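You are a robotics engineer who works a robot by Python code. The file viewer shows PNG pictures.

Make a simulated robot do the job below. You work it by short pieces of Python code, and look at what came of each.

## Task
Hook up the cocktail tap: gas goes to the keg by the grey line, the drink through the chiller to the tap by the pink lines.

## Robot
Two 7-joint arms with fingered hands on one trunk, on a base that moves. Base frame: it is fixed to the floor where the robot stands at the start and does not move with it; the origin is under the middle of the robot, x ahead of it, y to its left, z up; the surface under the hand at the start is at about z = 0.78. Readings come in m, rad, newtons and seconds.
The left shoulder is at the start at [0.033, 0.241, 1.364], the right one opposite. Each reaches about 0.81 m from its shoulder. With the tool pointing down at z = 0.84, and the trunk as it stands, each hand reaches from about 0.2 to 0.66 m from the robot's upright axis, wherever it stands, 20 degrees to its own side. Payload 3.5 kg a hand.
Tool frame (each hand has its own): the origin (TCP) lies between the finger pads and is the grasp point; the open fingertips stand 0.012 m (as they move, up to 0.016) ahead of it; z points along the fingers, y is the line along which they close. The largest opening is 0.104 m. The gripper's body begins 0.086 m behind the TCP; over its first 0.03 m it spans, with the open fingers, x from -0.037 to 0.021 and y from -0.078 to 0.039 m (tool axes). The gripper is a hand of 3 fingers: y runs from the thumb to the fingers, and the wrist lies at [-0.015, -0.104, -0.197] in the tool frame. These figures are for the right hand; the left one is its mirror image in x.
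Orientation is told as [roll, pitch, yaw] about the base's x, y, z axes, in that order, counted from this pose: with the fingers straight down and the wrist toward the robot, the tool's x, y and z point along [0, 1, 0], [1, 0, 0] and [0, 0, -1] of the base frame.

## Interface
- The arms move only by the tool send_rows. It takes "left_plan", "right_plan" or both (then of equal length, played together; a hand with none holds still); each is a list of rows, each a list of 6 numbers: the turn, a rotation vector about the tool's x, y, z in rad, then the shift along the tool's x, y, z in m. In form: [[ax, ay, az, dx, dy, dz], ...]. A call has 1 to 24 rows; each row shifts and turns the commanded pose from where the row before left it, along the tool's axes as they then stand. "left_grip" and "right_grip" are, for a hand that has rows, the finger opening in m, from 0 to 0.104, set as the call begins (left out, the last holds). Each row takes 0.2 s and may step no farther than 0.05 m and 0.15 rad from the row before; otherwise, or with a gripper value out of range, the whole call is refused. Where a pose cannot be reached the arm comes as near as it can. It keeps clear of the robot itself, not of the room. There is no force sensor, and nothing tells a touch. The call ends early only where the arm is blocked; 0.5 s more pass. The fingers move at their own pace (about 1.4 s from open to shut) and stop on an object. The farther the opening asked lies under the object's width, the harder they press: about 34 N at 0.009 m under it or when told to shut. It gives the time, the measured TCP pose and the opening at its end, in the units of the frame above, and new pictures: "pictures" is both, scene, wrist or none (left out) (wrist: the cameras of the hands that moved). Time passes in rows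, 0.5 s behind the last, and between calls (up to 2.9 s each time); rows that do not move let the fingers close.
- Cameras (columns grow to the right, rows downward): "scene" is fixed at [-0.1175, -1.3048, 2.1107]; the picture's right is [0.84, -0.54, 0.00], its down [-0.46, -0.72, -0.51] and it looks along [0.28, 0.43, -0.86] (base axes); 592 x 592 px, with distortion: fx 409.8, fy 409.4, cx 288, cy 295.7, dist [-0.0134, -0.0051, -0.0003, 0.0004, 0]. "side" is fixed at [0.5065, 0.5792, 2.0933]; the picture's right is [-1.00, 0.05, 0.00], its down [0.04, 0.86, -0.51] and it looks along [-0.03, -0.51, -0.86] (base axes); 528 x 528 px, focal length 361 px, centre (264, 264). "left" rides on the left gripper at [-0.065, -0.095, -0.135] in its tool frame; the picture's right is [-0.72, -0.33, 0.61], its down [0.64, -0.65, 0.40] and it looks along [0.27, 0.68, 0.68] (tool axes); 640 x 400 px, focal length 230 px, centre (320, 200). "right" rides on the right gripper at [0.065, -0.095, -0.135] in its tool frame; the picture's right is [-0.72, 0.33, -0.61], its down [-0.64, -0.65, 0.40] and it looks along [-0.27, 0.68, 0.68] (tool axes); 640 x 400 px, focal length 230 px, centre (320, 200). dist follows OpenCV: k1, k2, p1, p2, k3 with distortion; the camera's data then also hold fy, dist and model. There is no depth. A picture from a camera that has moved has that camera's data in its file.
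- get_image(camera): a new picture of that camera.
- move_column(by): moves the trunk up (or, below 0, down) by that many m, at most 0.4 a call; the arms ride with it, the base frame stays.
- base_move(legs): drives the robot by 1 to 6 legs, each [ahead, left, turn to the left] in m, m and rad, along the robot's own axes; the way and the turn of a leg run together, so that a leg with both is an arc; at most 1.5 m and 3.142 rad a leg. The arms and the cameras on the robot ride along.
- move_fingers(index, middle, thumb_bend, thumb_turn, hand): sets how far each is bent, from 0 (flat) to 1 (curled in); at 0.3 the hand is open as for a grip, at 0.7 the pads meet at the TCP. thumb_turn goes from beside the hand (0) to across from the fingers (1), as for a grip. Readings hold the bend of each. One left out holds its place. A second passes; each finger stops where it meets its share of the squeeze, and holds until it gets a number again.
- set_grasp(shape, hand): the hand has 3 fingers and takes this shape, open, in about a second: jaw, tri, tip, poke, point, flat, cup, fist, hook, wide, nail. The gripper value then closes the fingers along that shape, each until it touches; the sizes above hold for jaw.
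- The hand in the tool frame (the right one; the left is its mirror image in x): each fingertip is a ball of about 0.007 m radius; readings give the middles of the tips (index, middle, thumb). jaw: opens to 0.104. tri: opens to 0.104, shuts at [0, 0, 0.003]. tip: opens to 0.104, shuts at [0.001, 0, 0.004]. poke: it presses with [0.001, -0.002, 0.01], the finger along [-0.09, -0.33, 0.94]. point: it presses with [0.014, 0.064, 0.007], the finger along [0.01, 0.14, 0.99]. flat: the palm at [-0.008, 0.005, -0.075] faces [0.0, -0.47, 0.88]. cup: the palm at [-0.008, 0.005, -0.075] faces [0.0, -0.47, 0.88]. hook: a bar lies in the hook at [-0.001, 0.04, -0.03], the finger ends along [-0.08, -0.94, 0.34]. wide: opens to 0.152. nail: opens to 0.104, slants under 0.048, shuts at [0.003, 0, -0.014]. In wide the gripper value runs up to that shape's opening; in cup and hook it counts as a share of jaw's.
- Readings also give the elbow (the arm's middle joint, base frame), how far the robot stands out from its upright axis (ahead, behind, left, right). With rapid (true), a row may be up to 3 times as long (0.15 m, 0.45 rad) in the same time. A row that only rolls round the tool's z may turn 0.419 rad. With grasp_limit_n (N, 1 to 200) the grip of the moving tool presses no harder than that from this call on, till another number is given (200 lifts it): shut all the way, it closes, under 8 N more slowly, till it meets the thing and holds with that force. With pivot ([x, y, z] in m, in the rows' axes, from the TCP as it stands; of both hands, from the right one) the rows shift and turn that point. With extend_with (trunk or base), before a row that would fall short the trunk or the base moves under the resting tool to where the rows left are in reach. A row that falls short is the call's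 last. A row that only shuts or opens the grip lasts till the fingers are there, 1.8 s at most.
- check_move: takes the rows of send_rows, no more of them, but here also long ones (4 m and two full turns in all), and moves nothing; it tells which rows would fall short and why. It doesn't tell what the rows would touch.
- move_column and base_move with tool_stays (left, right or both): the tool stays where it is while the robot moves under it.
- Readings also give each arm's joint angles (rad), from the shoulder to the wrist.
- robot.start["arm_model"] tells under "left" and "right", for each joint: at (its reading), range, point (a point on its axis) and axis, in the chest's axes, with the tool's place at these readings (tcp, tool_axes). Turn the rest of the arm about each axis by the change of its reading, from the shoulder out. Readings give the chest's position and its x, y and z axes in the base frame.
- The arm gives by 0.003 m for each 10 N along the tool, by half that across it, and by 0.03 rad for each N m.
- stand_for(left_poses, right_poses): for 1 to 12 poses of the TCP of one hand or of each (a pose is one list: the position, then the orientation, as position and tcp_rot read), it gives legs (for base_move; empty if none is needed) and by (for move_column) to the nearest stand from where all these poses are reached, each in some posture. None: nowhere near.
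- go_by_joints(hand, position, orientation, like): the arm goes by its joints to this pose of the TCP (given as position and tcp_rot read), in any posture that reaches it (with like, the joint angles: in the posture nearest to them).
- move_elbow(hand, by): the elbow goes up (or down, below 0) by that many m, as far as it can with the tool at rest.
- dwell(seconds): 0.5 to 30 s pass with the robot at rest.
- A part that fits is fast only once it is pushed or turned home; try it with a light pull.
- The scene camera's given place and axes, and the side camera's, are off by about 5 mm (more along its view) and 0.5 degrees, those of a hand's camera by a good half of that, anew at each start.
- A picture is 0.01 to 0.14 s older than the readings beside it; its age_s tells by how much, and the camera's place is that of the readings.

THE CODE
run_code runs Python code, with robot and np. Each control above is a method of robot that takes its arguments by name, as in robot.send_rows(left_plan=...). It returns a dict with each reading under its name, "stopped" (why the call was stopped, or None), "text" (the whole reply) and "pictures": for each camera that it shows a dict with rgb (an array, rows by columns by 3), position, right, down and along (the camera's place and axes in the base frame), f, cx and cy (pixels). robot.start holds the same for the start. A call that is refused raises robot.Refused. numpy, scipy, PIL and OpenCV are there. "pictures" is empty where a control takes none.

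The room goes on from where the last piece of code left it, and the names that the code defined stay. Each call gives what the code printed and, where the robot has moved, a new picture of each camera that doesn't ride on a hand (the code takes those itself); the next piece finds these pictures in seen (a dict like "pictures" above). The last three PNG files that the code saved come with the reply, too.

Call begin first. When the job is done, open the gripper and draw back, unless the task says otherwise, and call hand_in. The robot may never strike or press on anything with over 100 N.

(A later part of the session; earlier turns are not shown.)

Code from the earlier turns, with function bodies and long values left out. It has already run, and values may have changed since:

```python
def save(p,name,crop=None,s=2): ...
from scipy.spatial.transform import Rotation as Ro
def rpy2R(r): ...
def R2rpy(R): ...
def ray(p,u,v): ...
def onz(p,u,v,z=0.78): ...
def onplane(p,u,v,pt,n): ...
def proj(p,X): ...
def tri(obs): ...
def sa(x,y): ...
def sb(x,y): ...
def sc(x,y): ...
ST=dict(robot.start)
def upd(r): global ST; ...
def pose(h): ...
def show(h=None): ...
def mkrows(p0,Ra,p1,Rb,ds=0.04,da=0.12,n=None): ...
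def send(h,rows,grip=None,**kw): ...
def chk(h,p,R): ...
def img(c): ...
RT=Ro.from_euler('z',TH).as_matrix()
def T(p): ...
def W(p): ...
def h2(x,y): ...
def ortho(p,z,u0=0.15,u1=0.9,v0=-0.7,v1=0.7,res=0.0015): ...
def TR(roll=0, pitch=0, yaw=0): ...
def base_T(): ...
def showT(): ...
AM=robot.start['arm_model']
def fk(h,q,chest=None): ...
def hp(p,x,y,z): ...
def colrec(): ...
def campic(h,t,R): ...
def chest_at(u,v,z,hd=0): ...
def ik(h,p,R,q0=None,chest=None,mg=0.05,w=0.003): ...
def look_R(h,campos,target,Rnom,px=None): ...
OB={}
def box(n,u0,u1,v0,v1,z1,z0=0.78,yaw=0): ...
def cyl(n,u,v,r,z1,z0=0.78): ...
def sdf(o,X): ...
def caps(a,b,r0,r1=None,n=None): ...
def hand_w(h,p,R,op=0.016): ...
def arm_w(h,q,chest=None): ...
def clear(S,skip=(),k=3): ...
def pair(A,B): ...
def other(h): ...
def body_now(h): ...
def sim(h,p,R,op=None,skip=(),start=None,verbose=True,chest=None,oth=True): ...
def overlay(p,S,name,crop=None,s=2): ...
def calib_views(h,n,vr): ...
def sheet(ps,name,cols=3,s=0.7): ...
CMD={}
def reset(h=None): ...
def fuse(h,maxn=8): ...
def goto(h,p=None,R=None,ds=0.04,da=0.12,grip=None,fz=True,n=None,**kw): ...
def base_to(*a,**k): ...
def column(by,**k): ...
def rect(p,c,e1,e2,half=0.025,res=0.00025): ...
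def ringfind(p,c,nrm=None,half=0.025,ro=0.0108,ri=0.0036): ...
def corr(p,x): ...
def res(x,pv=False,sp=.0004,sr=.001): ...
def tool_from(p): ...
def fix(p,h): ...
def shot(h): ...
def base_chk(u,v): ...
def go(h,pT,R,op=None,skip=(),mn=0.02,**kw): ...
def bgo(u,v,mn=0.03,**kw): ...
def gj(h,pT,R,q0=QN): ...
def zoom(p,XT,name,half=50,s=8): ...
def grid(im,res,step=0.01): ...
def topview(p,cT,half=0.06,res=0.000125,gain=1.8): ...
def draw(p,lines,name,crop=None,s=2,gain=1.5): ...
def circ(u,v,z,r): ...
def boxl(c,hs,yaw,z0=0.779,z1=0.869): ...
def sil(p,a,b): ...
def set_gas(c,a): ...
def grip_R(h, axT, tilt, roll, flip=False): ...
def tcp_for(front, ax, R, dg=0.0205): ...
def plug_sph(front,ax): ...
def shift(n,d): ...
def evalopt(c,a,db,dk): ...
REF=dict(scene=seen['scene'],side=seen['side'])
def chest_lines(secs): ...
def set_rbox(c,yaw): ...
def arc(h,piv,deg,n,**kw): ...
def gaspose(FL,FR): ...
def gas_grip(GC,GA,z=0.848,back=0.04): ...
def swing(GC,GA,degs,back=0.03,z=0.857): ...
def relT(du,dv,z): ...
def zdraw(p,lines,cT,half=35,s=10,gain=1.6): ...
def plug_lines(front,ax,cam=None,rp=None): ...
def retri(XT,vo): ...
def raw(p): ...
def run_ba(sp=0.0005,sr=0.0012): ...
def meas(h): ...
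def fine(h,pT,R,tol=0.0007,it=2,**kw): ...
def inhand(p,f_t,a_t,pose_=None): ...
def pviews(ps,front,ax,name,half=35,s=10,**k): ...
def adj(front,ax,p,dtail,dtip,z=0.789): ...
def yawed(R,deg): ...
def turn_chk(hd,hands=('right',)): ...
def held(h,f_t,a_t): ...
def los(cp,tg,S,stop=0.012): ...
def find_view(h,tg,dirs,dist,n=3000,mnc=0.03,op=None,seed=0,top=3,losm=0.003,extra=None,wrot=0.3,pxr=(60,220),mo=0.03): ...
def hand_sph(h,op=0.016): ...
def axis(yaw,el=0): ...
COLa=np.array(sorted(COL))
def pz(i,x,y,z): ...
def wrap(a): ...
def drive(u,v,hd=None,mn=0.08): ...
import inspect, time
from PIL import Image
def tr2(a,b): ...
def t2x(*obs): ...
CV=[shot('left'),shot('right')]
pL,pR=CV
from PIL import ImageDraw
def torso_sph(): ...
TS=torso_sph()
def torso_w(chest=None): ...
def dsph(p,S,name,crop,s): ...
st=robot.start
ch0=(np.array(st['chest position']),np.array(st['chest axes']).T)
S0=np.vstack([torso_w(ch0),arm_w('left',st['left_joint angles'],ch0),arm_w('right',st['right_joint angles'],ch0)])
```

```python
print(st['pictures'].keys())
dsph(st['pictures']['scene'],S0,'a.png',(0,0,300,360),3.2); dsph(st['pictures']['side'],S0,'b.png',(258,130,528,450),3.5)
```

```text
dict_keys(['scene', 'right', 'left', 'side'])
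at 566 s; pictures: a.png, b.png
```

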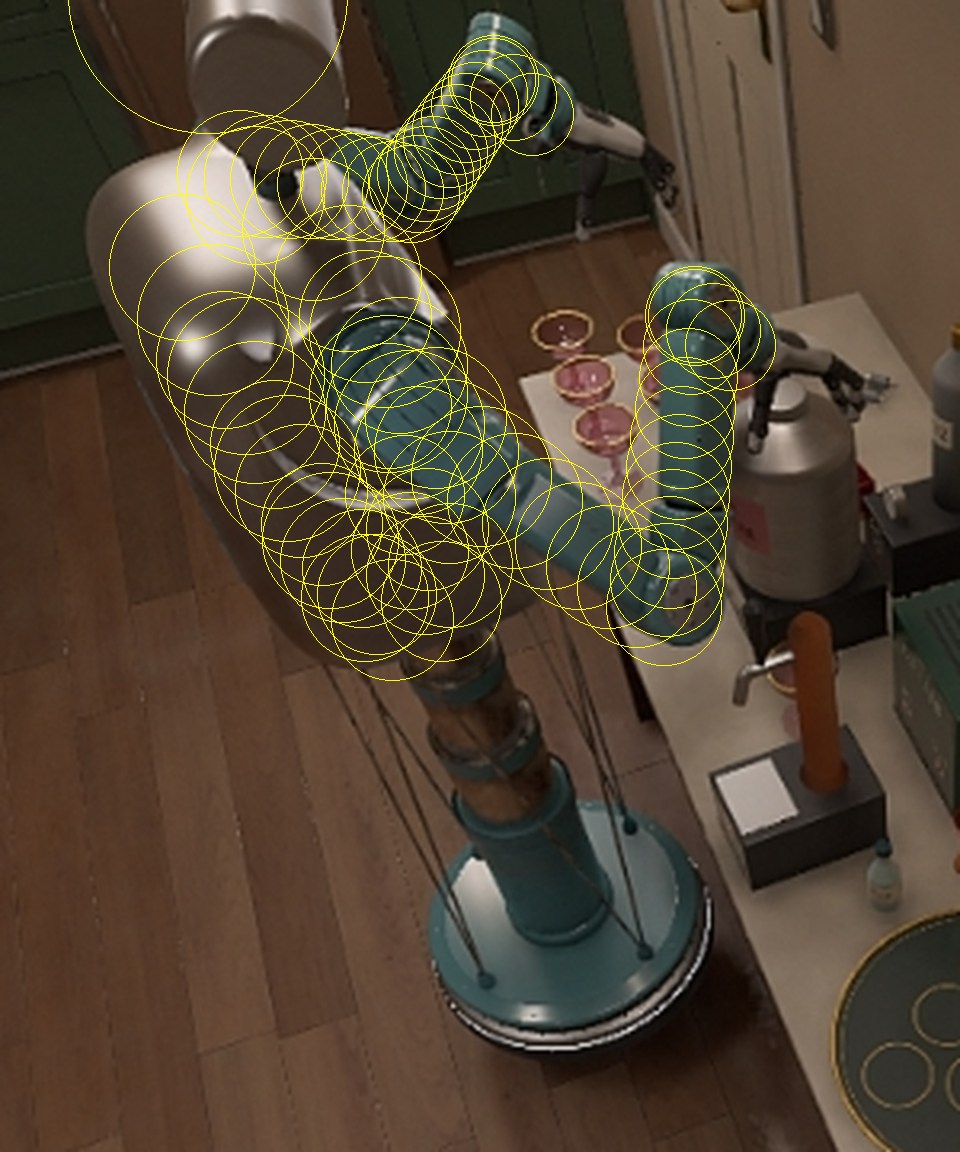

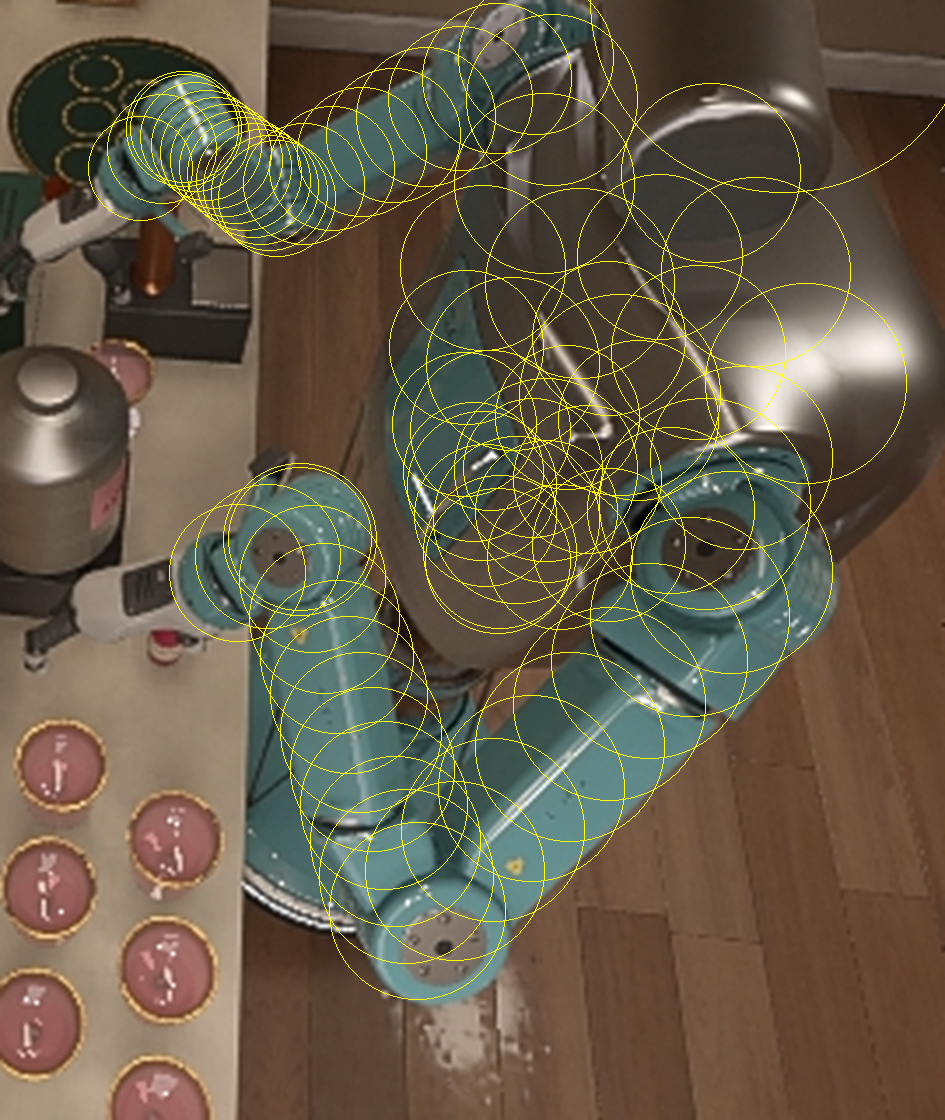

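```python
def torso_sph():
    S=[]
    for z,xf,xb,hw in [(0.03,0.11,-0.18,0.17),(-0.06,0.14,-0.18,0.175),(-0.15,0.155,-0.18,0.18),(-0.24,0.155,-0.17,0.175),(-0.33,0.15,-0.15,0.165)]:
        r=0.07
        for x in (xf-r,(xf+xb)/2,xb+r):
            for y in (-hw+r,-0.05,0.05,hw-r): S.append([x,y,z,r])
    S+= [[0.02,-0.04,0.21,0.07],[0.02,0.04,0.21,0.07],[0.02,0.19,0,0.07],[0.02,-0.19,0,0.07]]
    return np.array(S)
TS=torso_sph()
def arm2(h,q,chest=None):
    _,_,pts,ax=fk(h,q,chest)
    a=ax[2]*np.sign(ax[2]@(pts[3]-pts[1])); e1=pts[1]+a*((pts[3]-pts[1])@a)
    b=ax[4]*np.sign(ax[4]@(pts[3]-pts[5])); e2=pts[5]+b*((pts[3]-pts[5])@b)
    return np.vstack([caps(pts[1],pts[1]+0.1*a,0.062,0.056),caps(pts[1]+0.1*a,e1-0.02*a,0.052,0.05),[[*pts[3],0.056]],caps(e2-0.02*b,pts[5],0.048,0.044),caps(pts[5],pts[6],0.048,0.045)])
S0=np.vstack([arm2('left',st['left_joint angles'],ch0),arm2('right',st['right_joint angles'],ch0)])
dsph(st['pictures']['side'],S0,'b.png',(258,130,528,450),3.5)
_,_,pts,ax=fk('left',st['left_joint angles'],ch0)
a=ax[2]; print('elbow off',np.linalg.norm(np.cross(pts[3]-pts[1],a)),(pts[3]-pts[1])@a,np.linalg.norm(np.cross(pts[3]-pts[5],ax[4])),(pts[3]-pts[5])@ax[4])
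for q4 in (0.035,0.1,0.18,0.25,0.35,0.5,0.7):
    _,_,pts,_=fk('left',[0,0.1,0,q4,0,0,0],ch0); print(q4,np.linalg.norm(pts[5]-pts[1]))
p,R,pts,ax=fk('left',st['left_joint angles'],ch0); print('wrist in tool',R.T@(pts[5]-p),R.T@(pts[6]-p),R.T@ax[6])
```

```text
elbow off 0.02877124480284682 -0.3016066724429355 0.028721909032270183 0.27839833058562735
0.035 0.580918558006479
0.1 0.5821518264526951
0.18 0.582826899056904
0.25 0.5826539314265936
0.35 0.5811710080458958
0.5 0.5762294412356092
0.7 0.5646168003994951
wrist in tool [ 0.015  -0.1045 -0.1973] [ 0.015  -0.0714 -0.1534] [-0.     -0.6019 -0.7987]
at 566 s; pictures: b.png
```

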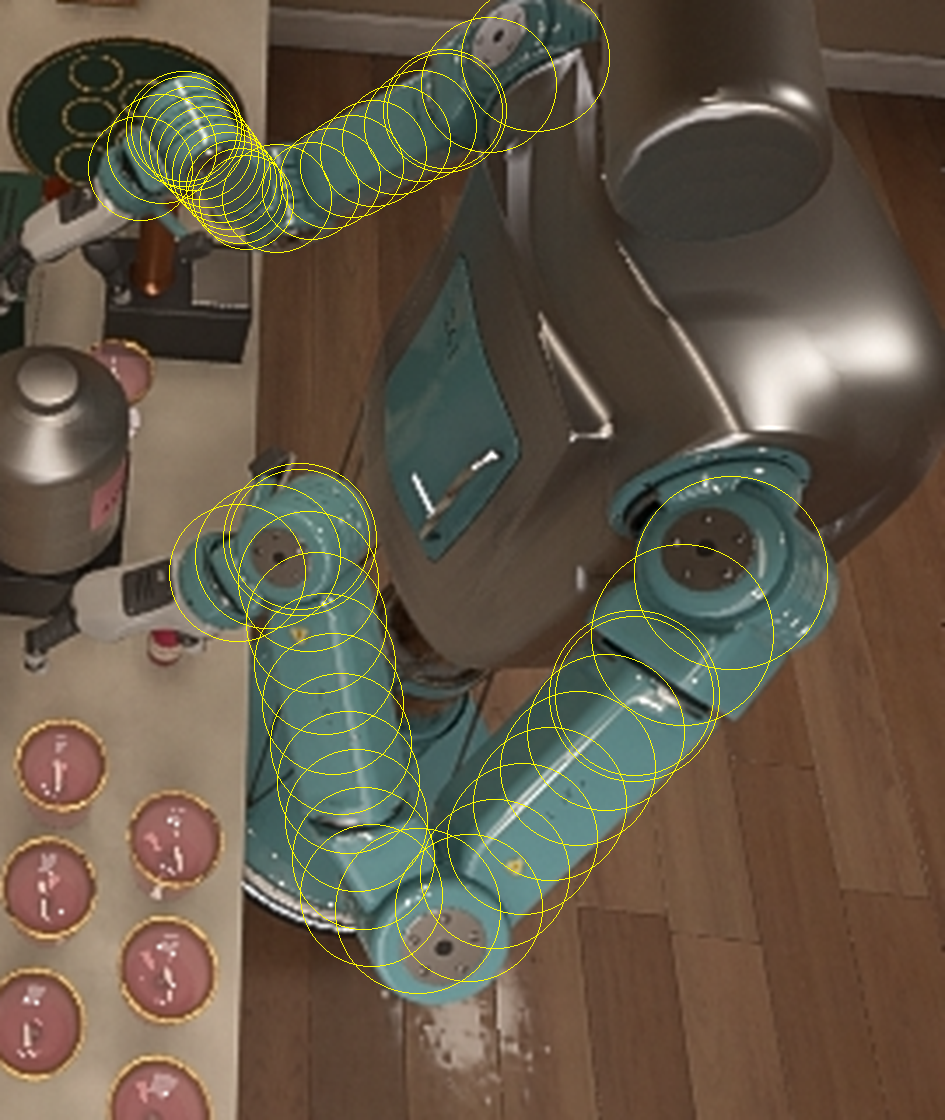

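```python
from scipy.optimize import minimize
HW=0.0615
def cover_pts(psi=0,z0=0.012,H=0.126):
    c=np.array([[sx*HW,sy*HW,z] for z in (z0,z0+H) for sx,sy in ((1,1),(-1,1),(-1,-1),(1,-1))])
    return c@Ro.from_euler('z',np.radians(psi)).as_matrix().T
def edges_sph(c,r=0.002):
    E=[(0,1),(1,2),(2,3),(3,0),(4,5),(5,6),(6,7),(7,4),(0,4),(1,5),(2,6),(3,7)]
    return np.array([[*(c[a]+t*(c[b]-c[a])),r] for a,b in E for t in np.linspace(0,1,5)])
NEAR=['table','apron','legFL','legBL','wall','switch','g7','g6','g4']
def clr(S,names=NEAR):
    X=S[:,:3]@RT
    return np.array([(sdf(OB[n],X)-S[:,3]).min() for n in names])
def reach_opt(h,psi,pt,x0,ut=0.73,zt=0.004,mc=0.012,q4min=0.3):
    rng=np.array(AM[h]['range']); cp=cover_pts(psi); es=edges_sph(cp); hs=hand_sph(h,0.03)
    cache={}
    def ev(x):
        k=x.tobytes()
        if k in cache: return cache[k]
        ch=chest_at(x[0],x[1],0.9043,np.degrees(x[2])); q=x[3:]
        p,R,_,_=fk(h,q,ch); P_=T(p+R@pt)
        A=arm2(h,q,ch); Hs=np.hstack([hs[:,:3]@R.T+p,hs[:,3:]]); Cs=np.hstack([es[:,:3]@R.T+p,es[:,3:]])
        Tt=torso_w(ch)
        base=np.array([[*W([x[0],x[1],0.1]),0.245]])
        bw=W([x[0],x[1],0])[:2]
        low=np.vstack([Hs,Cs]); db=np.maximum(np.linalg.norm(low[:,:2]-bw,axis=1)-0.245,low[:,2]-0.25)-low[:,3]
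        c=np.r_[clr(A)-mc,clr(np.vstack([Hs,Cs]))-0.008,clr(Tt)-0.02,clr(base,['legFL','legBL','wall'])-0.02,(cp@R.T+p)[:,2]-0.001,db.min()-0.02,pair(A[12:],Tt[:-2])-0.005]
        cache[k]=(P_,c); return cache[k]
    bnds=[(0,0.6),(0.7,1.3),(-3.5,1)]+[(a+0.12,b-0.12) for a,b in rng]; bnds[6]=(q4min,2)
    s=minimize(lambda x:ev(x)[0][1],x0,method='SLSQP',bounds=bnds,constraints=[{'type':'ineq','fun':lambda x:ev(x)[1]},{'type':'eq','fun':lambda x:ev(x)[0][[0,2]]-[ut,zt]}],options={'maxiter':80})
    P_,c=ev(s.x); return s.x,P_,c.min()
t0=time.time()
for psi,pt in [(0,np.array([0,HW,0.138])),(45,np.array([0,HW*2**.5,0.138]))]:
    for hd in (-90,-120,-150):
        x0=np.array([0.5,1.0,np.radians(hd),0.6,0.2,0,0.5,0,0,0])
        x,P_,c=reach_opt('left',psi,pt,x0)
        print(psi,hd,x[:2].round(3),np.degrees(x[2]).round(0),x[3:].round(2),P_.round(3),round(c,4),round(time.time()-t0))
```

```text
0 -90 [0.36  0.954] -52.0 [ 0.47 -0.19  0.32  0.3  -0.42  0.09  2.88] [0.73  0.673 0.004] 0.0 3
0 -120 [0.505 0.963] -109.0 [ 0.6   0.03  0.42  0.43  1.39  0.25 -0.98] [0.73  0.379 0.004] 0.0 8
0 -150 [0.542 0.983] -117.0 [ 0.59  0.04  0.56  0.43 -1.87 -0.22  2.07] [0.73  0.379 0.004] -0.0 10
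45 -90 [0.449 1.088] -81.0 [ 0.47  0.04 -0.17  0.55  0.05  0.14  0.  ] [0.73  0.61  0.004] 0.0 11
45 -120 [0.457 0.929] -98.0 [ 0.62  0.01  0.26  0.44 -1.7  -0.18  1.91] [0.73  0.35  0.004] 0.0 14
45 -150 [0.422 1.165] -125.0 [ 0.47  0.22  0.58  0.55 -0.32 -0.38  0.03] [0.73  0.61  0.004] 0.0 14
at 566 s; pictures: none, as the robot has not moved
```

```python
upd(robot.set_grasp(shape='jaw',hand='left')); reset()
send('left',[[0]*6]*2,grip=0.07)
go('right',relT(0.33,-0.22,1.10),TR(0,-20,20))
go('left',relT(0.42,0.12,1.08),TR(0,-10,-15))
drive(-0.08,-1.42,-18,mn=0.05)
go('left',[0.372,-1.636,1.0],TR(0,0,-45))
robot.dwell(seconds=0.5)
CV2=[shot('left'),shot('right')]
save(CV2[0],'a.png'); save(CV2[1],'b.png'); showT()
```

```text
sim right ikerr 0.0664 [(0.0486, 'a:wallS'), (0.1652, 'h:wallS'), (0.1947, 'h:cover'), (0.2074, 'h:bow')] other 0.260 q [-0.    0.5   0.3   2.51  0.95 -1.48  0.01]
Traceback (most recent call last):
  File "code99", line 3, in <module>
    go('right',relT(0.33,-0.22,1.10),TR(0,-20,20))
    ~~^^^^^^^^^^^^^^^^^^^^^^^^^^^^^^^^^^^^^^^^^^^^
  File "code18", line 18, in go
    if E>0.004 or c<mn or po<0.015: raise RuntimeError('unsafe')
                                    ^^^^^^^^^^^^^^^^^^^^^^^^^^^^
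RuntimeError: unsafe
at 568 s; pictures: scene, side
```

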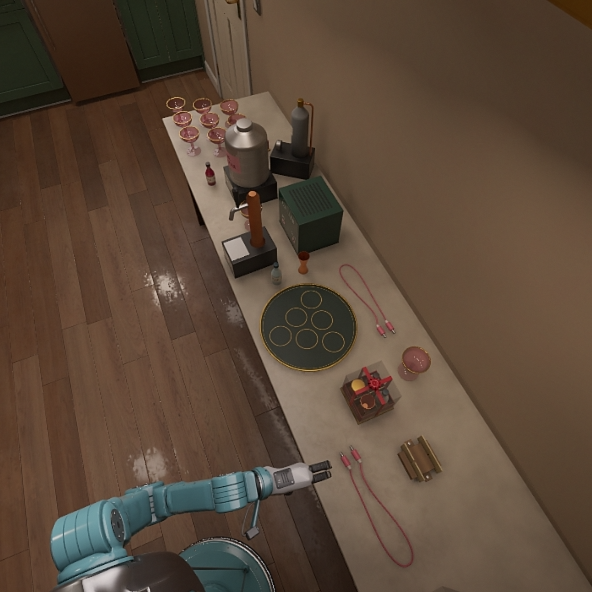

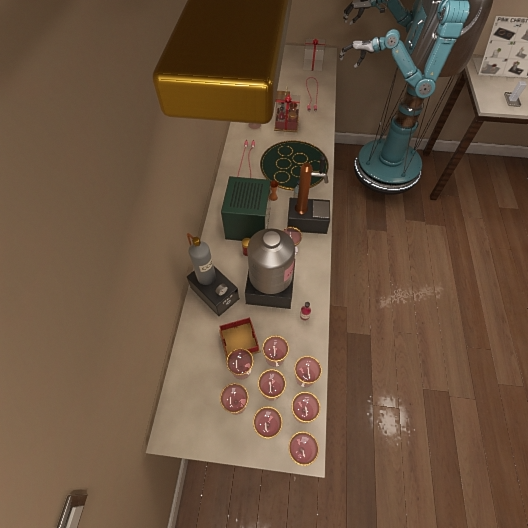

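```python
go('right',relT(0.30,-0.22,0.92),TR(0,-10,10))
go('right',relT(0.24,-0.24,0.76),TR(0,5,15))
go('left',relT(0.45,0.12,1.05),TR(0,-15,-15))
drive(-0.09,-1.42,-18,mn=0.04)
go('left',[0.372,-1.636,1.0],TR(0,0,-45))
robot.dwell(seconds=0.5)
CV2=[shot('left')]
save(CV2[0],'a.png'); showT()
```

```text
sim right ikerr 0.0000 [(0.0856, 'a:wallS'), (0.1654, 'h:cover'), (0.1829, 'h:bow'), (0.1972, 'h:wallS')] other 0.250 q [-0.55  0.4  -0.1   2.48  0.09 -1.    0.24]
right T [ 0.0473 -1.6387  0.9192] err mm [ 0.1  0.6 -0.8] fk [-0.3  1.1 -1.4] rot [-1. -3.  1.] open 0.0148
sim right ikerr 0.0000 [(0.075, 'a:wallS'), (0.1745, 'h:table'), (0.1789, 'h:wallS'), (0.2023, 'h:apron')] other 0.322 q [-0.54  0.45 -0.2   2.01  0.16 -0.76  0.15]
right T [-0.0147 -1.6578  0.7616] err mm [-1.9  1.5  1.6] fk [-2.4  2.9  1.2] rot [-1.  1.  2.] open 0.0148
sim left ikerr 0.0000 [(0.2512, 'h:table'), (0.2634, 'h:gift'), (0.2853, 'h:apron'), (0.3544, 'a:table')] other 0.351 q [ 0.27  0.12 -0.34  2.31  0.07 -1.56  0.17]
left T [ 0.1978 -1.3014  1.05  ] err mm [ 0.6 -2.2  0. ] fk [-0.  -0.6 -0.4] rot [2. 0. 2.] open 0.0693
base path (0.0208, 'table')
Traceback (most recent call last):
  File "code100", line 4, in <module>
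    drive(-0.09,-1.42,-18,mn=0.04)
    ~~~~~^^^^^^^^^^^^^^^^^^^^^^^^^
  File "code81", line 9, in drive
    if base_chk(u,v)<mn: raise RuntimeError('unsafe base')
                         ^^^^^^^^^^^^^^^^^^^^^^^^^^^^^^^^^
RuntimeError: unsafe base
at 573 s; pictures: scene, side
```

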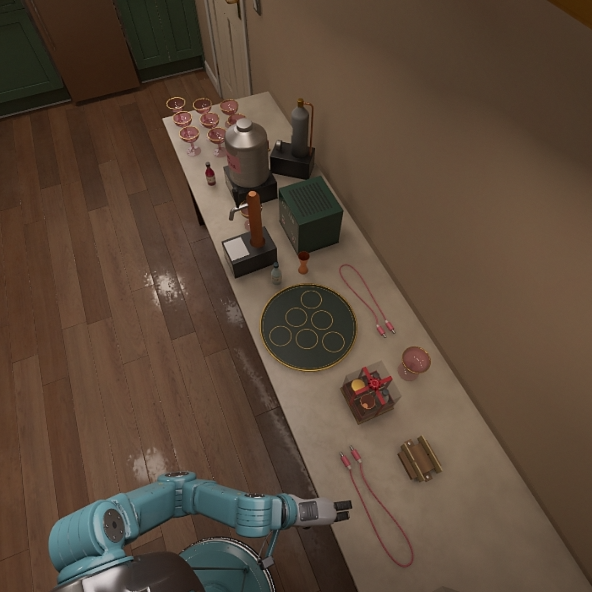

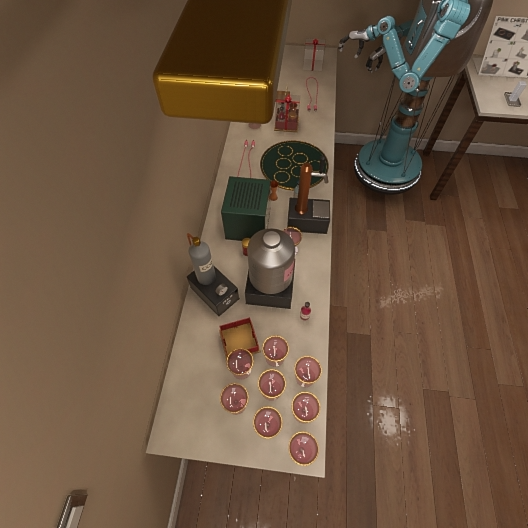

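```python
(u0,v0),_=base_T()
drive(u0,v0,-20,mn=0.04)
drive(-0.09,-1.42,mn=0.04)
go('left',[0.372,-1.636,1.0],TR(0,0,-45))
robot.dwell(seconds=0.5)
CV2=[shot('left')]
save(CV2[0],'a.png'); showT()
```

```text
turn (0.0769, 'wallS')
None
base [-0.251  -1.4179] -19.423269254934905
base path (0.1178, 'table')
None
base [-0.0866 -1.4252] -19.595156593474155
sim left ikerr 0.0000 [(0.0646, 'h:bow'), (0.0826, 'h:cover'), (0.187, 'a:bow'), (0.1973, 'a:table')] other 0.281 q [ 0.67 -0.16 -0.63  1.55  0.09 -1.49  0.26]
left T [ 0.369  -1.6363  1.0001] err mm [-3.  -0.3  0.1] fk [-0.8 -0.   1.8] rot [ 3.  1. -4.] open 0.0693
left T [ 0.369  -1.6363  1.0001] rpy [  0.1   0.2 -45.2] open 0.0693 q [0.824, 0.003, -0.862, 1.548, 0.304, -1.454, 0.494] elb [ 0.2354 -1.3031  1.1002]
right T [ 0.0542 -1.7238  0.7617] rpy [-0.2  5.1 -4.5] open 0.0148 q [-0.543, 0.44, -0.208, 2.018, 0.148, -0.773, 0.155] elb [-0.2982 -1.7353  1.0619]
base (array([-0.0861, -1.4252]), -0.34199999999999997) chest [-0.0686 -1.428   1.3067] t 577.7
at 578 s; pictures: scene, side, a.png
```

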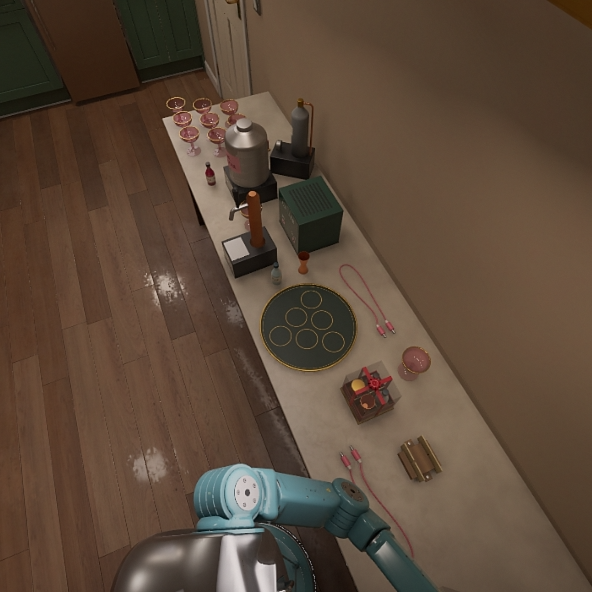

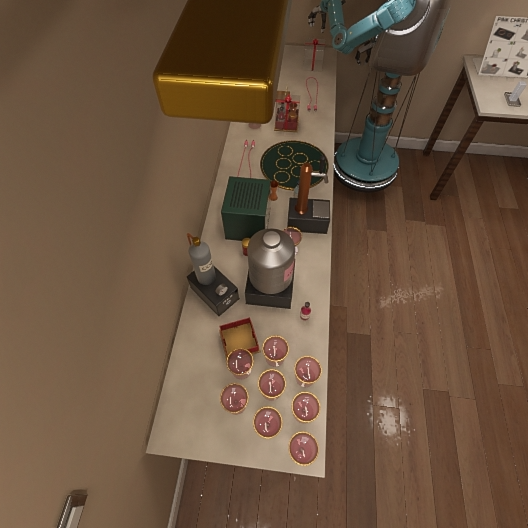

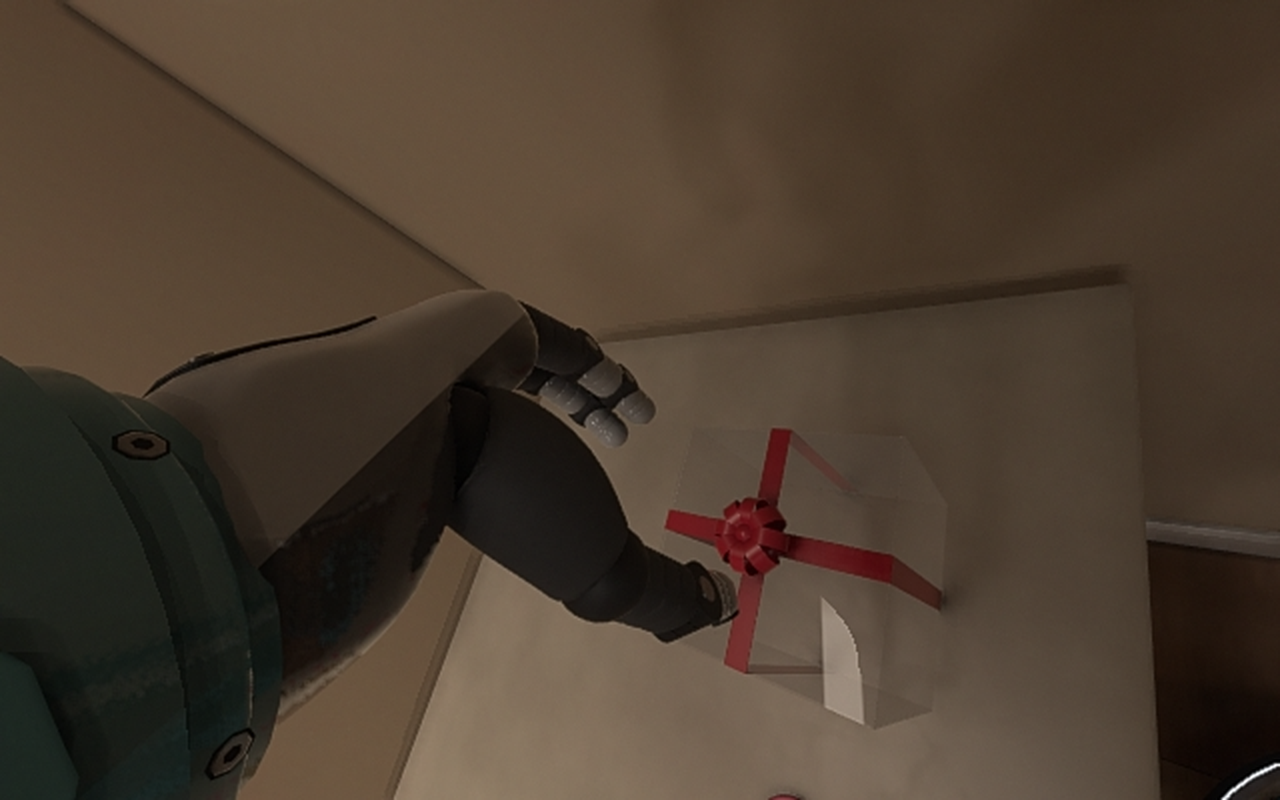

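```python
p=CV2[0]
rb=[hp(p,x,y,0.906) for x,y in [(781,430),(891,568),(736,668),(669,519)]]
print(np.round(rb,4),np.mean(rb,0)); print(hp(p,743,535,0.925),hp(p,941,601,0.78), hp(p,874,727,0.906),hp(p,905,437,0.906),hp(p,693,429,0.906))
print('table end',hp(p,1130,285,0.78),hp(p,640,338,0.78))
cc=np.mean(rb,0); COV0=np.array([cc[0],cc[1],0.78]); Rc=TR(0,0,-45)
fine('left',[cc[0],cc[1],0.945],Rc)
goto('left',W([cc[0],cc[1],0.9195]),Rc,ds=0.008)
r=send('left',[[0]*6]*8,grip=0.0,grasp_limit_n=10)
print(r['left_opening'],r['left_fingertips'],T(pose('left')[0]))
p=shot('left'); save(p,'a.png')
```

```text
[[ 0.3751 -1.6969  0.906 ]
 [ 0.3128 -1.6357  0.906 ]
 [ 0.3744 -1.5732  0.906 ]
 [ 0.4358 -1.6352  0.906 ]] [ 0.3745 -1.6353  0.906 ]
[ 0.3749 -1.6338  0.925 ] [ 0.3115 -1.6347  0.78  ] [ 0.3127 -1.5741  0.906 ] [ 0.3129 -1.6966  0.906 ] [ 0.4351 -1.6944  0.906 ]
table end [ 0.2245 -1.8515  0.78  ] [ 0.6429 -1.8534  0.78  ]
left T [ 0.3764 -1.6325  0.9442] err mm [ 1.8  2.7 -0.8] fk [2.8 3.  0.9] rot [-1. -2.  3.] open 0.0693
  fine err [-1.7 -2.3  0.1] [ 0.  1. -4.]
left T [ 0.3725 -1.6359  0.9472] err mm [-2.1 -0.7  2.2] fk [-0.2 -0.1  1.9] rot [-1. -0.  2.] open 0.0693
  fine err [ 0.9  0.5 -1.5] [ 1. -1. -3.]
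left T [ 0.3759 -1.6355  0.9445] err mm [ 1.3 -0.2 -0.5] fk [ 1.3  1.  -0.6] rot [ 1.  1. -6.] open 0.0693
left T [ 0.376  -1.6356  0.9222] err mm [ 1.4 -0.3  2.7] fk [2.3 0.8 1.6] rot [-1. -3. -7.] open 0.0691
0.0301 [[-0.0059, 0.0199, 0.0044], [0.0108, 0.0167, 0.0041], [0.0004, -0.0274, 0.0026]] [ 0.3746 -1.6365  0.9218]
at 584 s; pictures: scene, side, a.png
```

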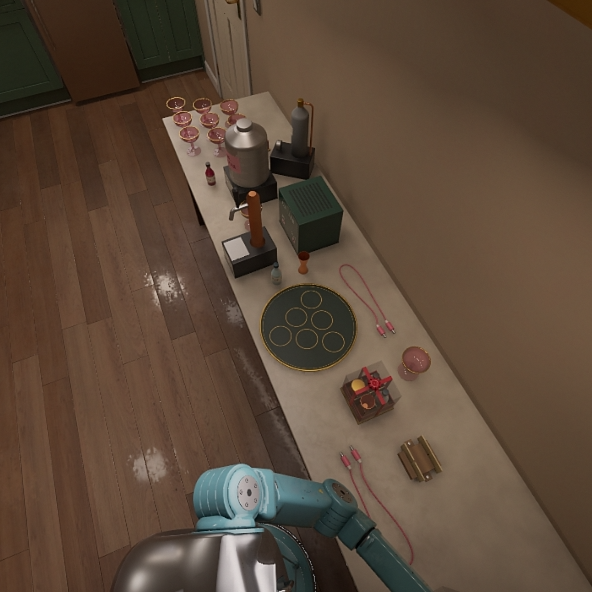

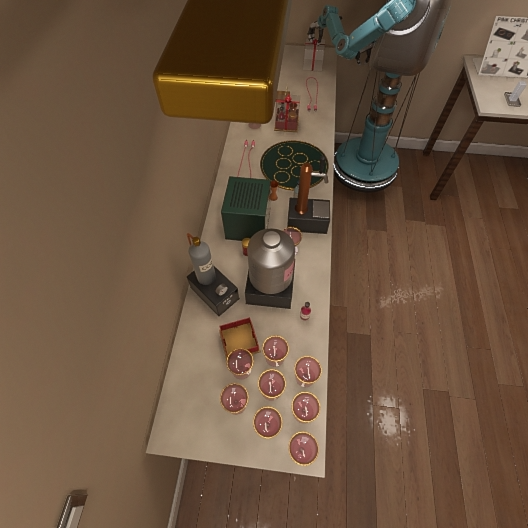

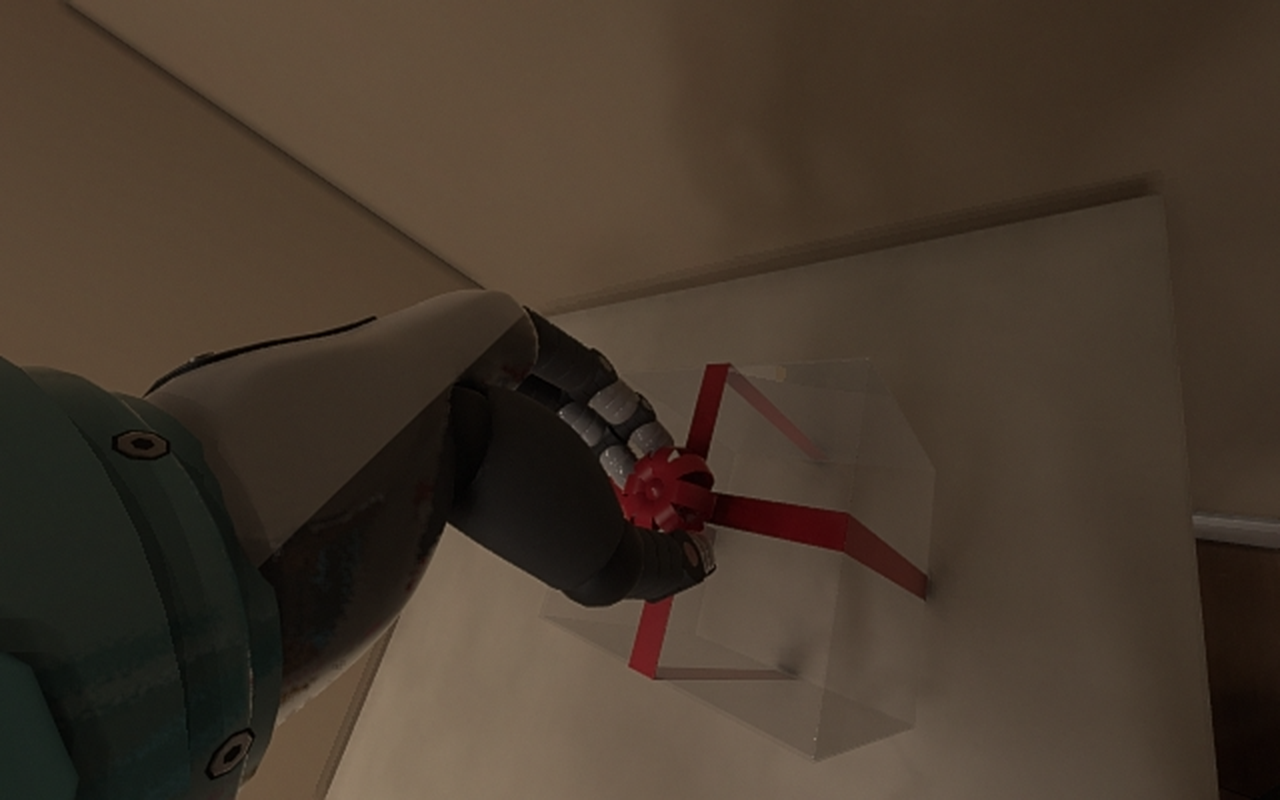

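```python
box('wallS',-3,1,-2.1,-1.875,2.5,0); box('table',0.22,0.80,-1.852,0.625,0.78,0.75)
send('left',[[0]*6]*4,grip=0.05); reset()
fine('left',[cc[0]+0.0015,cc[1]+0.0005,0.9175],Rc,it=1,ds=0.003)
r=send('left',[[0]*6]*6,grip=0.0,grasp_limit_n=12)
print(r['left_opening'],r['left_fingertips'],T(pose('left')[0]))
r=send('left',[[0]*6]*4,grip=0.0,grasp_limit_n=25)
print(r['left_opening'],r['left_fingertips'],T(pose('left')[0]))
p0=shot('left'); reset()
goto('left',CMD['left'][0]+[0,0,0.015],ds=0.005)
p=shot('left'); print(ST['left_opening'],ST['left_fingertips'])
sheet([p0,p],'a.png',cols=2,s=1.3)
```

```text
left T [ 0.376  -1.6362  0.9219] err mm [-0.1 -1.4  4.4] fk [ 1.  -2.2  4.6] rot [ 1. -2.  2.] open 0.0417
  fine err [-0.3  1.7 -4.6] [-1.  1. -2.]
left T [ 0.3785 -1.636   0.9205] err mm [ 2.4 -1.3  3. ] fk [ 1.9 -2.7  4.8] rot [ -8. -10.   2.] open 0.052
0.0269 [[-0.0057, 0.0191, 0.0036], [0.0116, 0.0158, 0.0042], [0.0007, -0.0287, 0.0042]] [ 0.3773 -1.6357  0.9213]
0.0216 [[-0.0072, 0.0179, 0.0047], [0.0098, 0.0134, 0.0033], [-0.0011, -0.0265, 0.0028]] [ 0.3782 -1.6352  0.9234]
left T [ 0.3766 -1.6347  0.9215] err mm [ -1.6   0.4 -16.9] fk [ -1.4   1.  -16.3] rot [8. 0. 1.] open 0.0213
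!! big residual [-0.0016  0.0004 -0.0169] [ 0.0084 -0.0014  0.001 ]
0.0213 [[-0.0074, 0.0193, 0.0046], [0.0109, 0.0138, 0.0035], [-0.0015, -0.0249, 0.0034]]
at 592 s; pictures: scene, side, a.png
```

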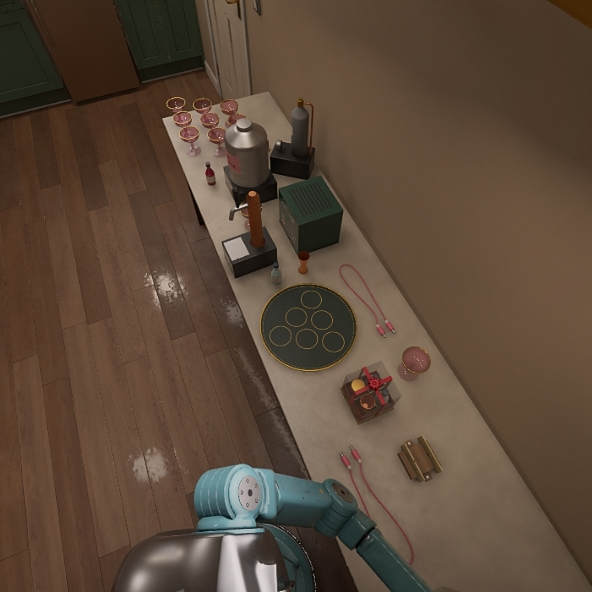

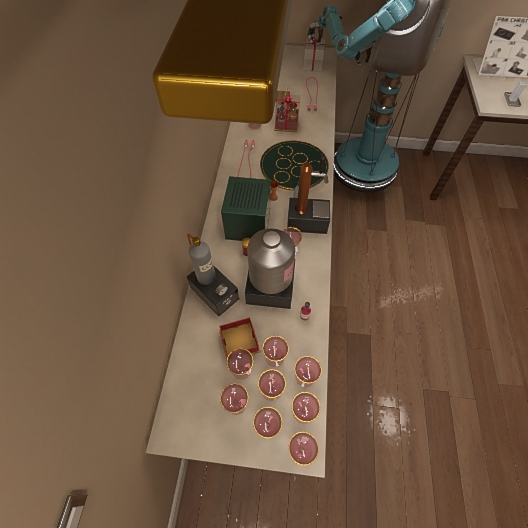

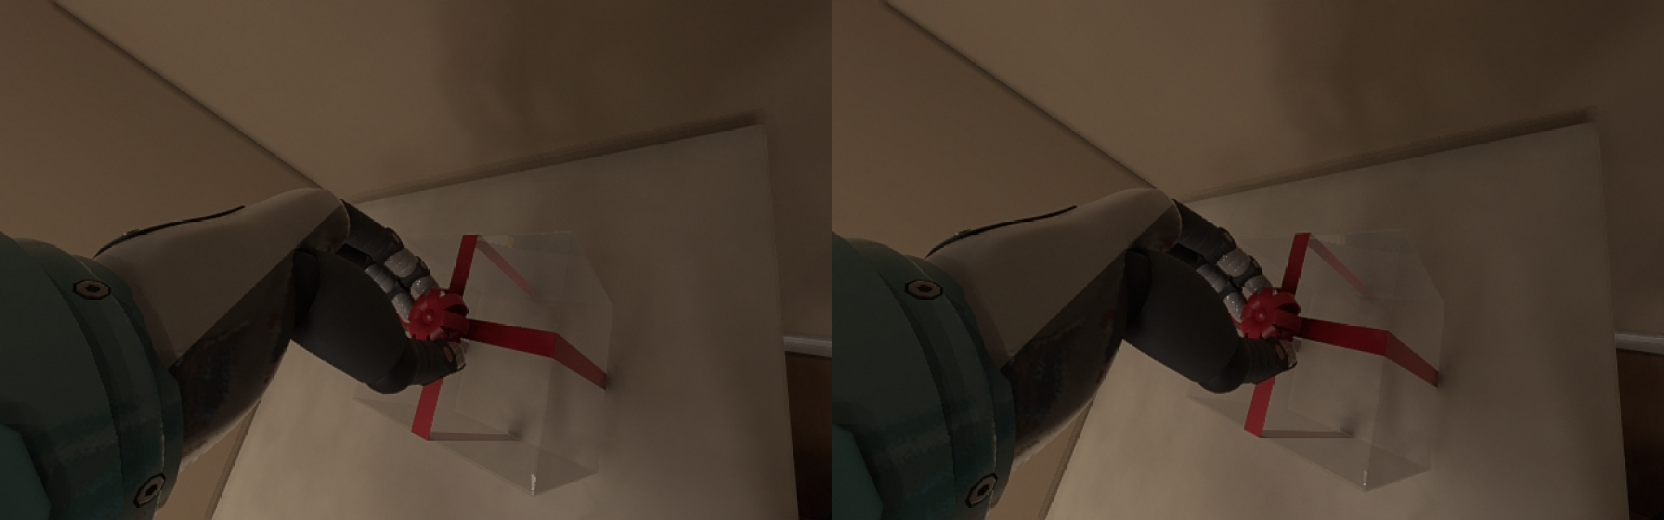

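```python
print(ST['text'][:1500])
send('left',[[0]*6]*2,grip=0.0,grasp_limit_n=8)
for i in range(3):
    r=send('left',[[0,0,0,0,0,-0.004]]); print(T(pose('left')[0]),r['left_opening'],r['stopped'])
p=shot('left'); save(p,'a.png')
```

```text
time: 592.1
left_position: [0.098, -1.6747, 0.9215]
left_tcp_rot: [0.006, -0.004, -0.948]
left_opening: 0.0213
left_shape: jaw
left_bend: [0.61, 0.65, 0.56, 1.0]
left_fingertips: [[-0.0074, 0.0193, 0.0046], [0.0109, 0.0138, 0.0035], [-0.0015, -0.0249, 0.0034]]
left_joint angles: [0.721, 0.016, -0.897, 1.405, 0.225, -1.232, 0.485]
left_elbow: [-0.0086, -1.3104, 1.0775]
right_position: [-0.2349, -1.7089, 0.7614]
right_tcp_rot: [-0.003, 0.089, -0.247]
right_opening: 0.0148
right_shape: jaw
right_bend: [0.64, 0.64, 0.64, 1.0]
right_fingertips: [[0.006, 0.0152, 0.0047], [-0.0109, 0.0151, 0.0032], [-0.0002, -0.0159, 0.003]]
right_joint angles: [-0.543, 0.44, -0.208, 2.019, 0.148, -0.773, 0.155]
right_elbow: [-0.5842, -1.661, 1.0619]
left joints allow a turn about the tool's z of: [1.396, -0.873]
trunk travel left (down, up): [-0.401, 0.354]
robot x, y, heading: [-0.3232, -1.3908, -0.51]
stands out: [0.568, 0.24, 0.306, 0.432]
chest position: [-0.3077, -1.3986, 1.3064]
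chest axes: [[0.8728, -0.4842, -0.0619], [0.4851, 0.8745, 0.0002], [0.054, -0.0302, 0.9981]]
[ 0.3764 -1.6347  0.9234] 0.0234 None
[ 0.3769 -1.6333  0.9272] 0.0225 None
[ 0.3772 -1.6323  0.9309] 0.0224 None
at 595 s; pictures: scene, side, a.png
```

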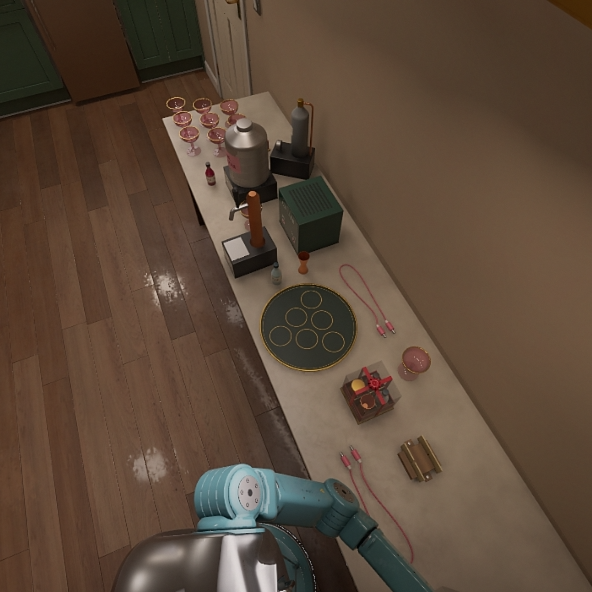

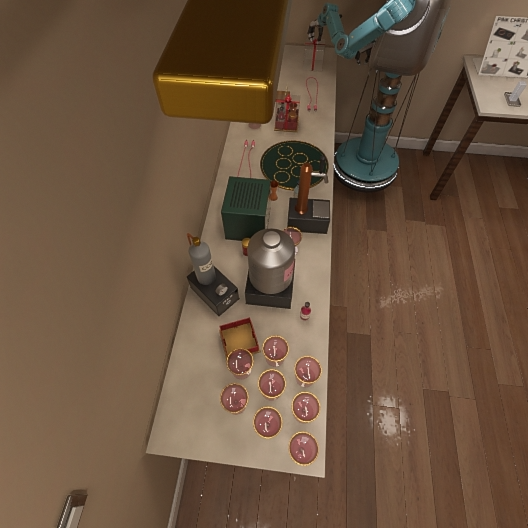

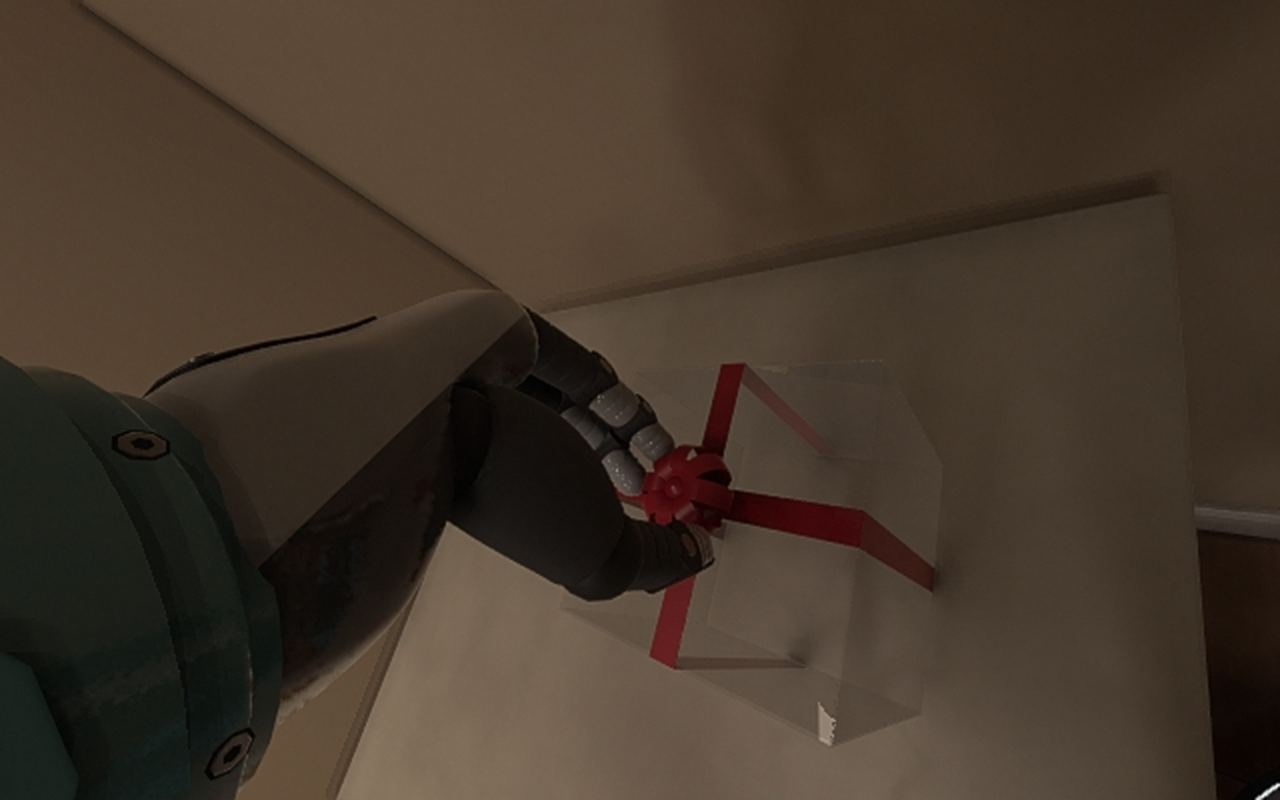

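```python
rb=[hp(p,x,y,0.906) for x,y in [(733,365),(861,529),(663,663)]]
print(np.round(rb,4)); print(hp(p,934,579,0.78), hp(p,831,744,0.906),hp(p,884,360,0.906), hp(p,672,488,0.925))
print(ST['left_fingertips'])
save(p,'a.png',(270,190,400,300),8)
```

```text
[[ 0.3743 -1.6978  0.906 ]
 [ 0.3118 -1.6357  0.906 ]
 [ 0.3738 -1.5729  0.906 ]]
[ 0.3105 -1.6359  0.78  ] [ 0.312 -1.574  0.906] [ 0.3117 -1.6971  0.906 ] [ 0.3757 -1.6351  0.925 ]
[[-0.0058, 0.0201, 0.0043], [0.0104, 0.0145, 0.0036], [0.0002, -0.0245, 0.0027]]
at 595 s; pictures: a.png
```

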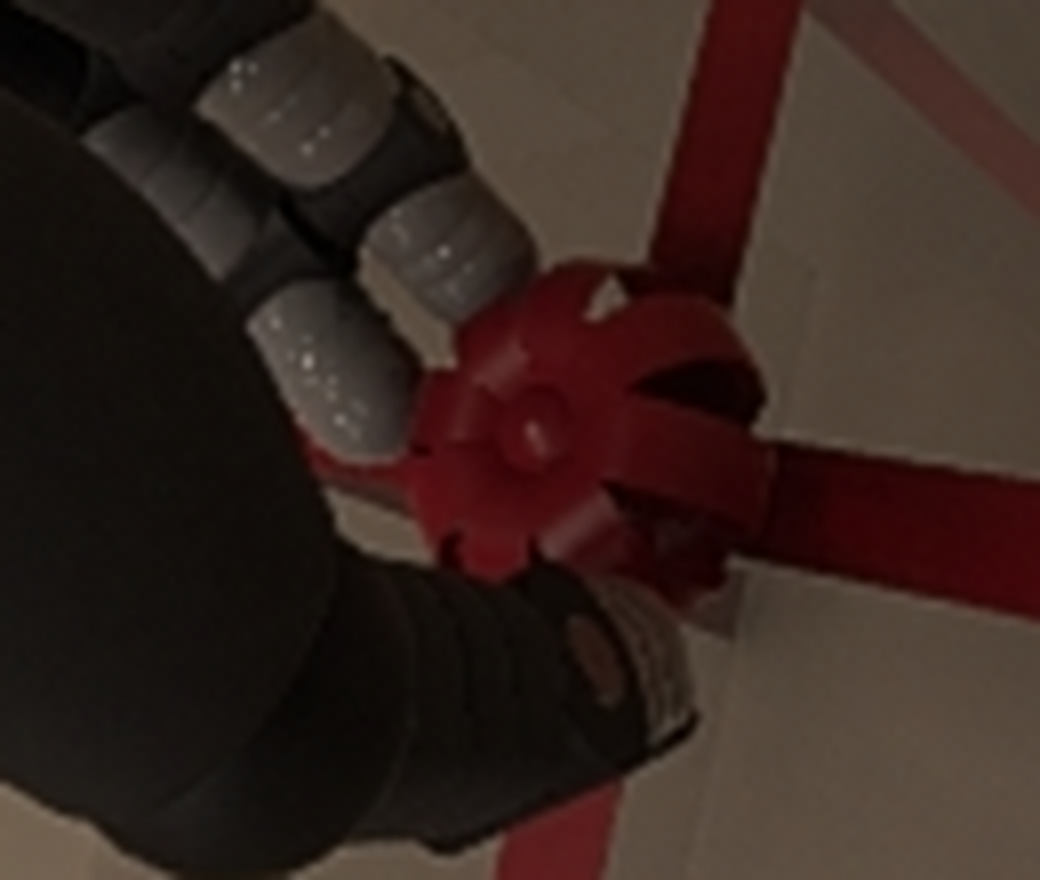

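```python
print(T(pose('left')[0]), meas('left')[0][2])
r=send('left',[[0]*6]*5,grip=0.07); print(T(pose('left')[0]),meas('left')[0][2],r['left_opening'])
reset()
p=shot('left'); save(p,'a.png')
```

```text
[ 0.3772 -1.6323  0.9309] 0.9308539708588105
[ 0.3754 -1.6325  0.9371] 0.9374848566677633 0.0727
at 597 s; pictures: scene, side, a.png
```

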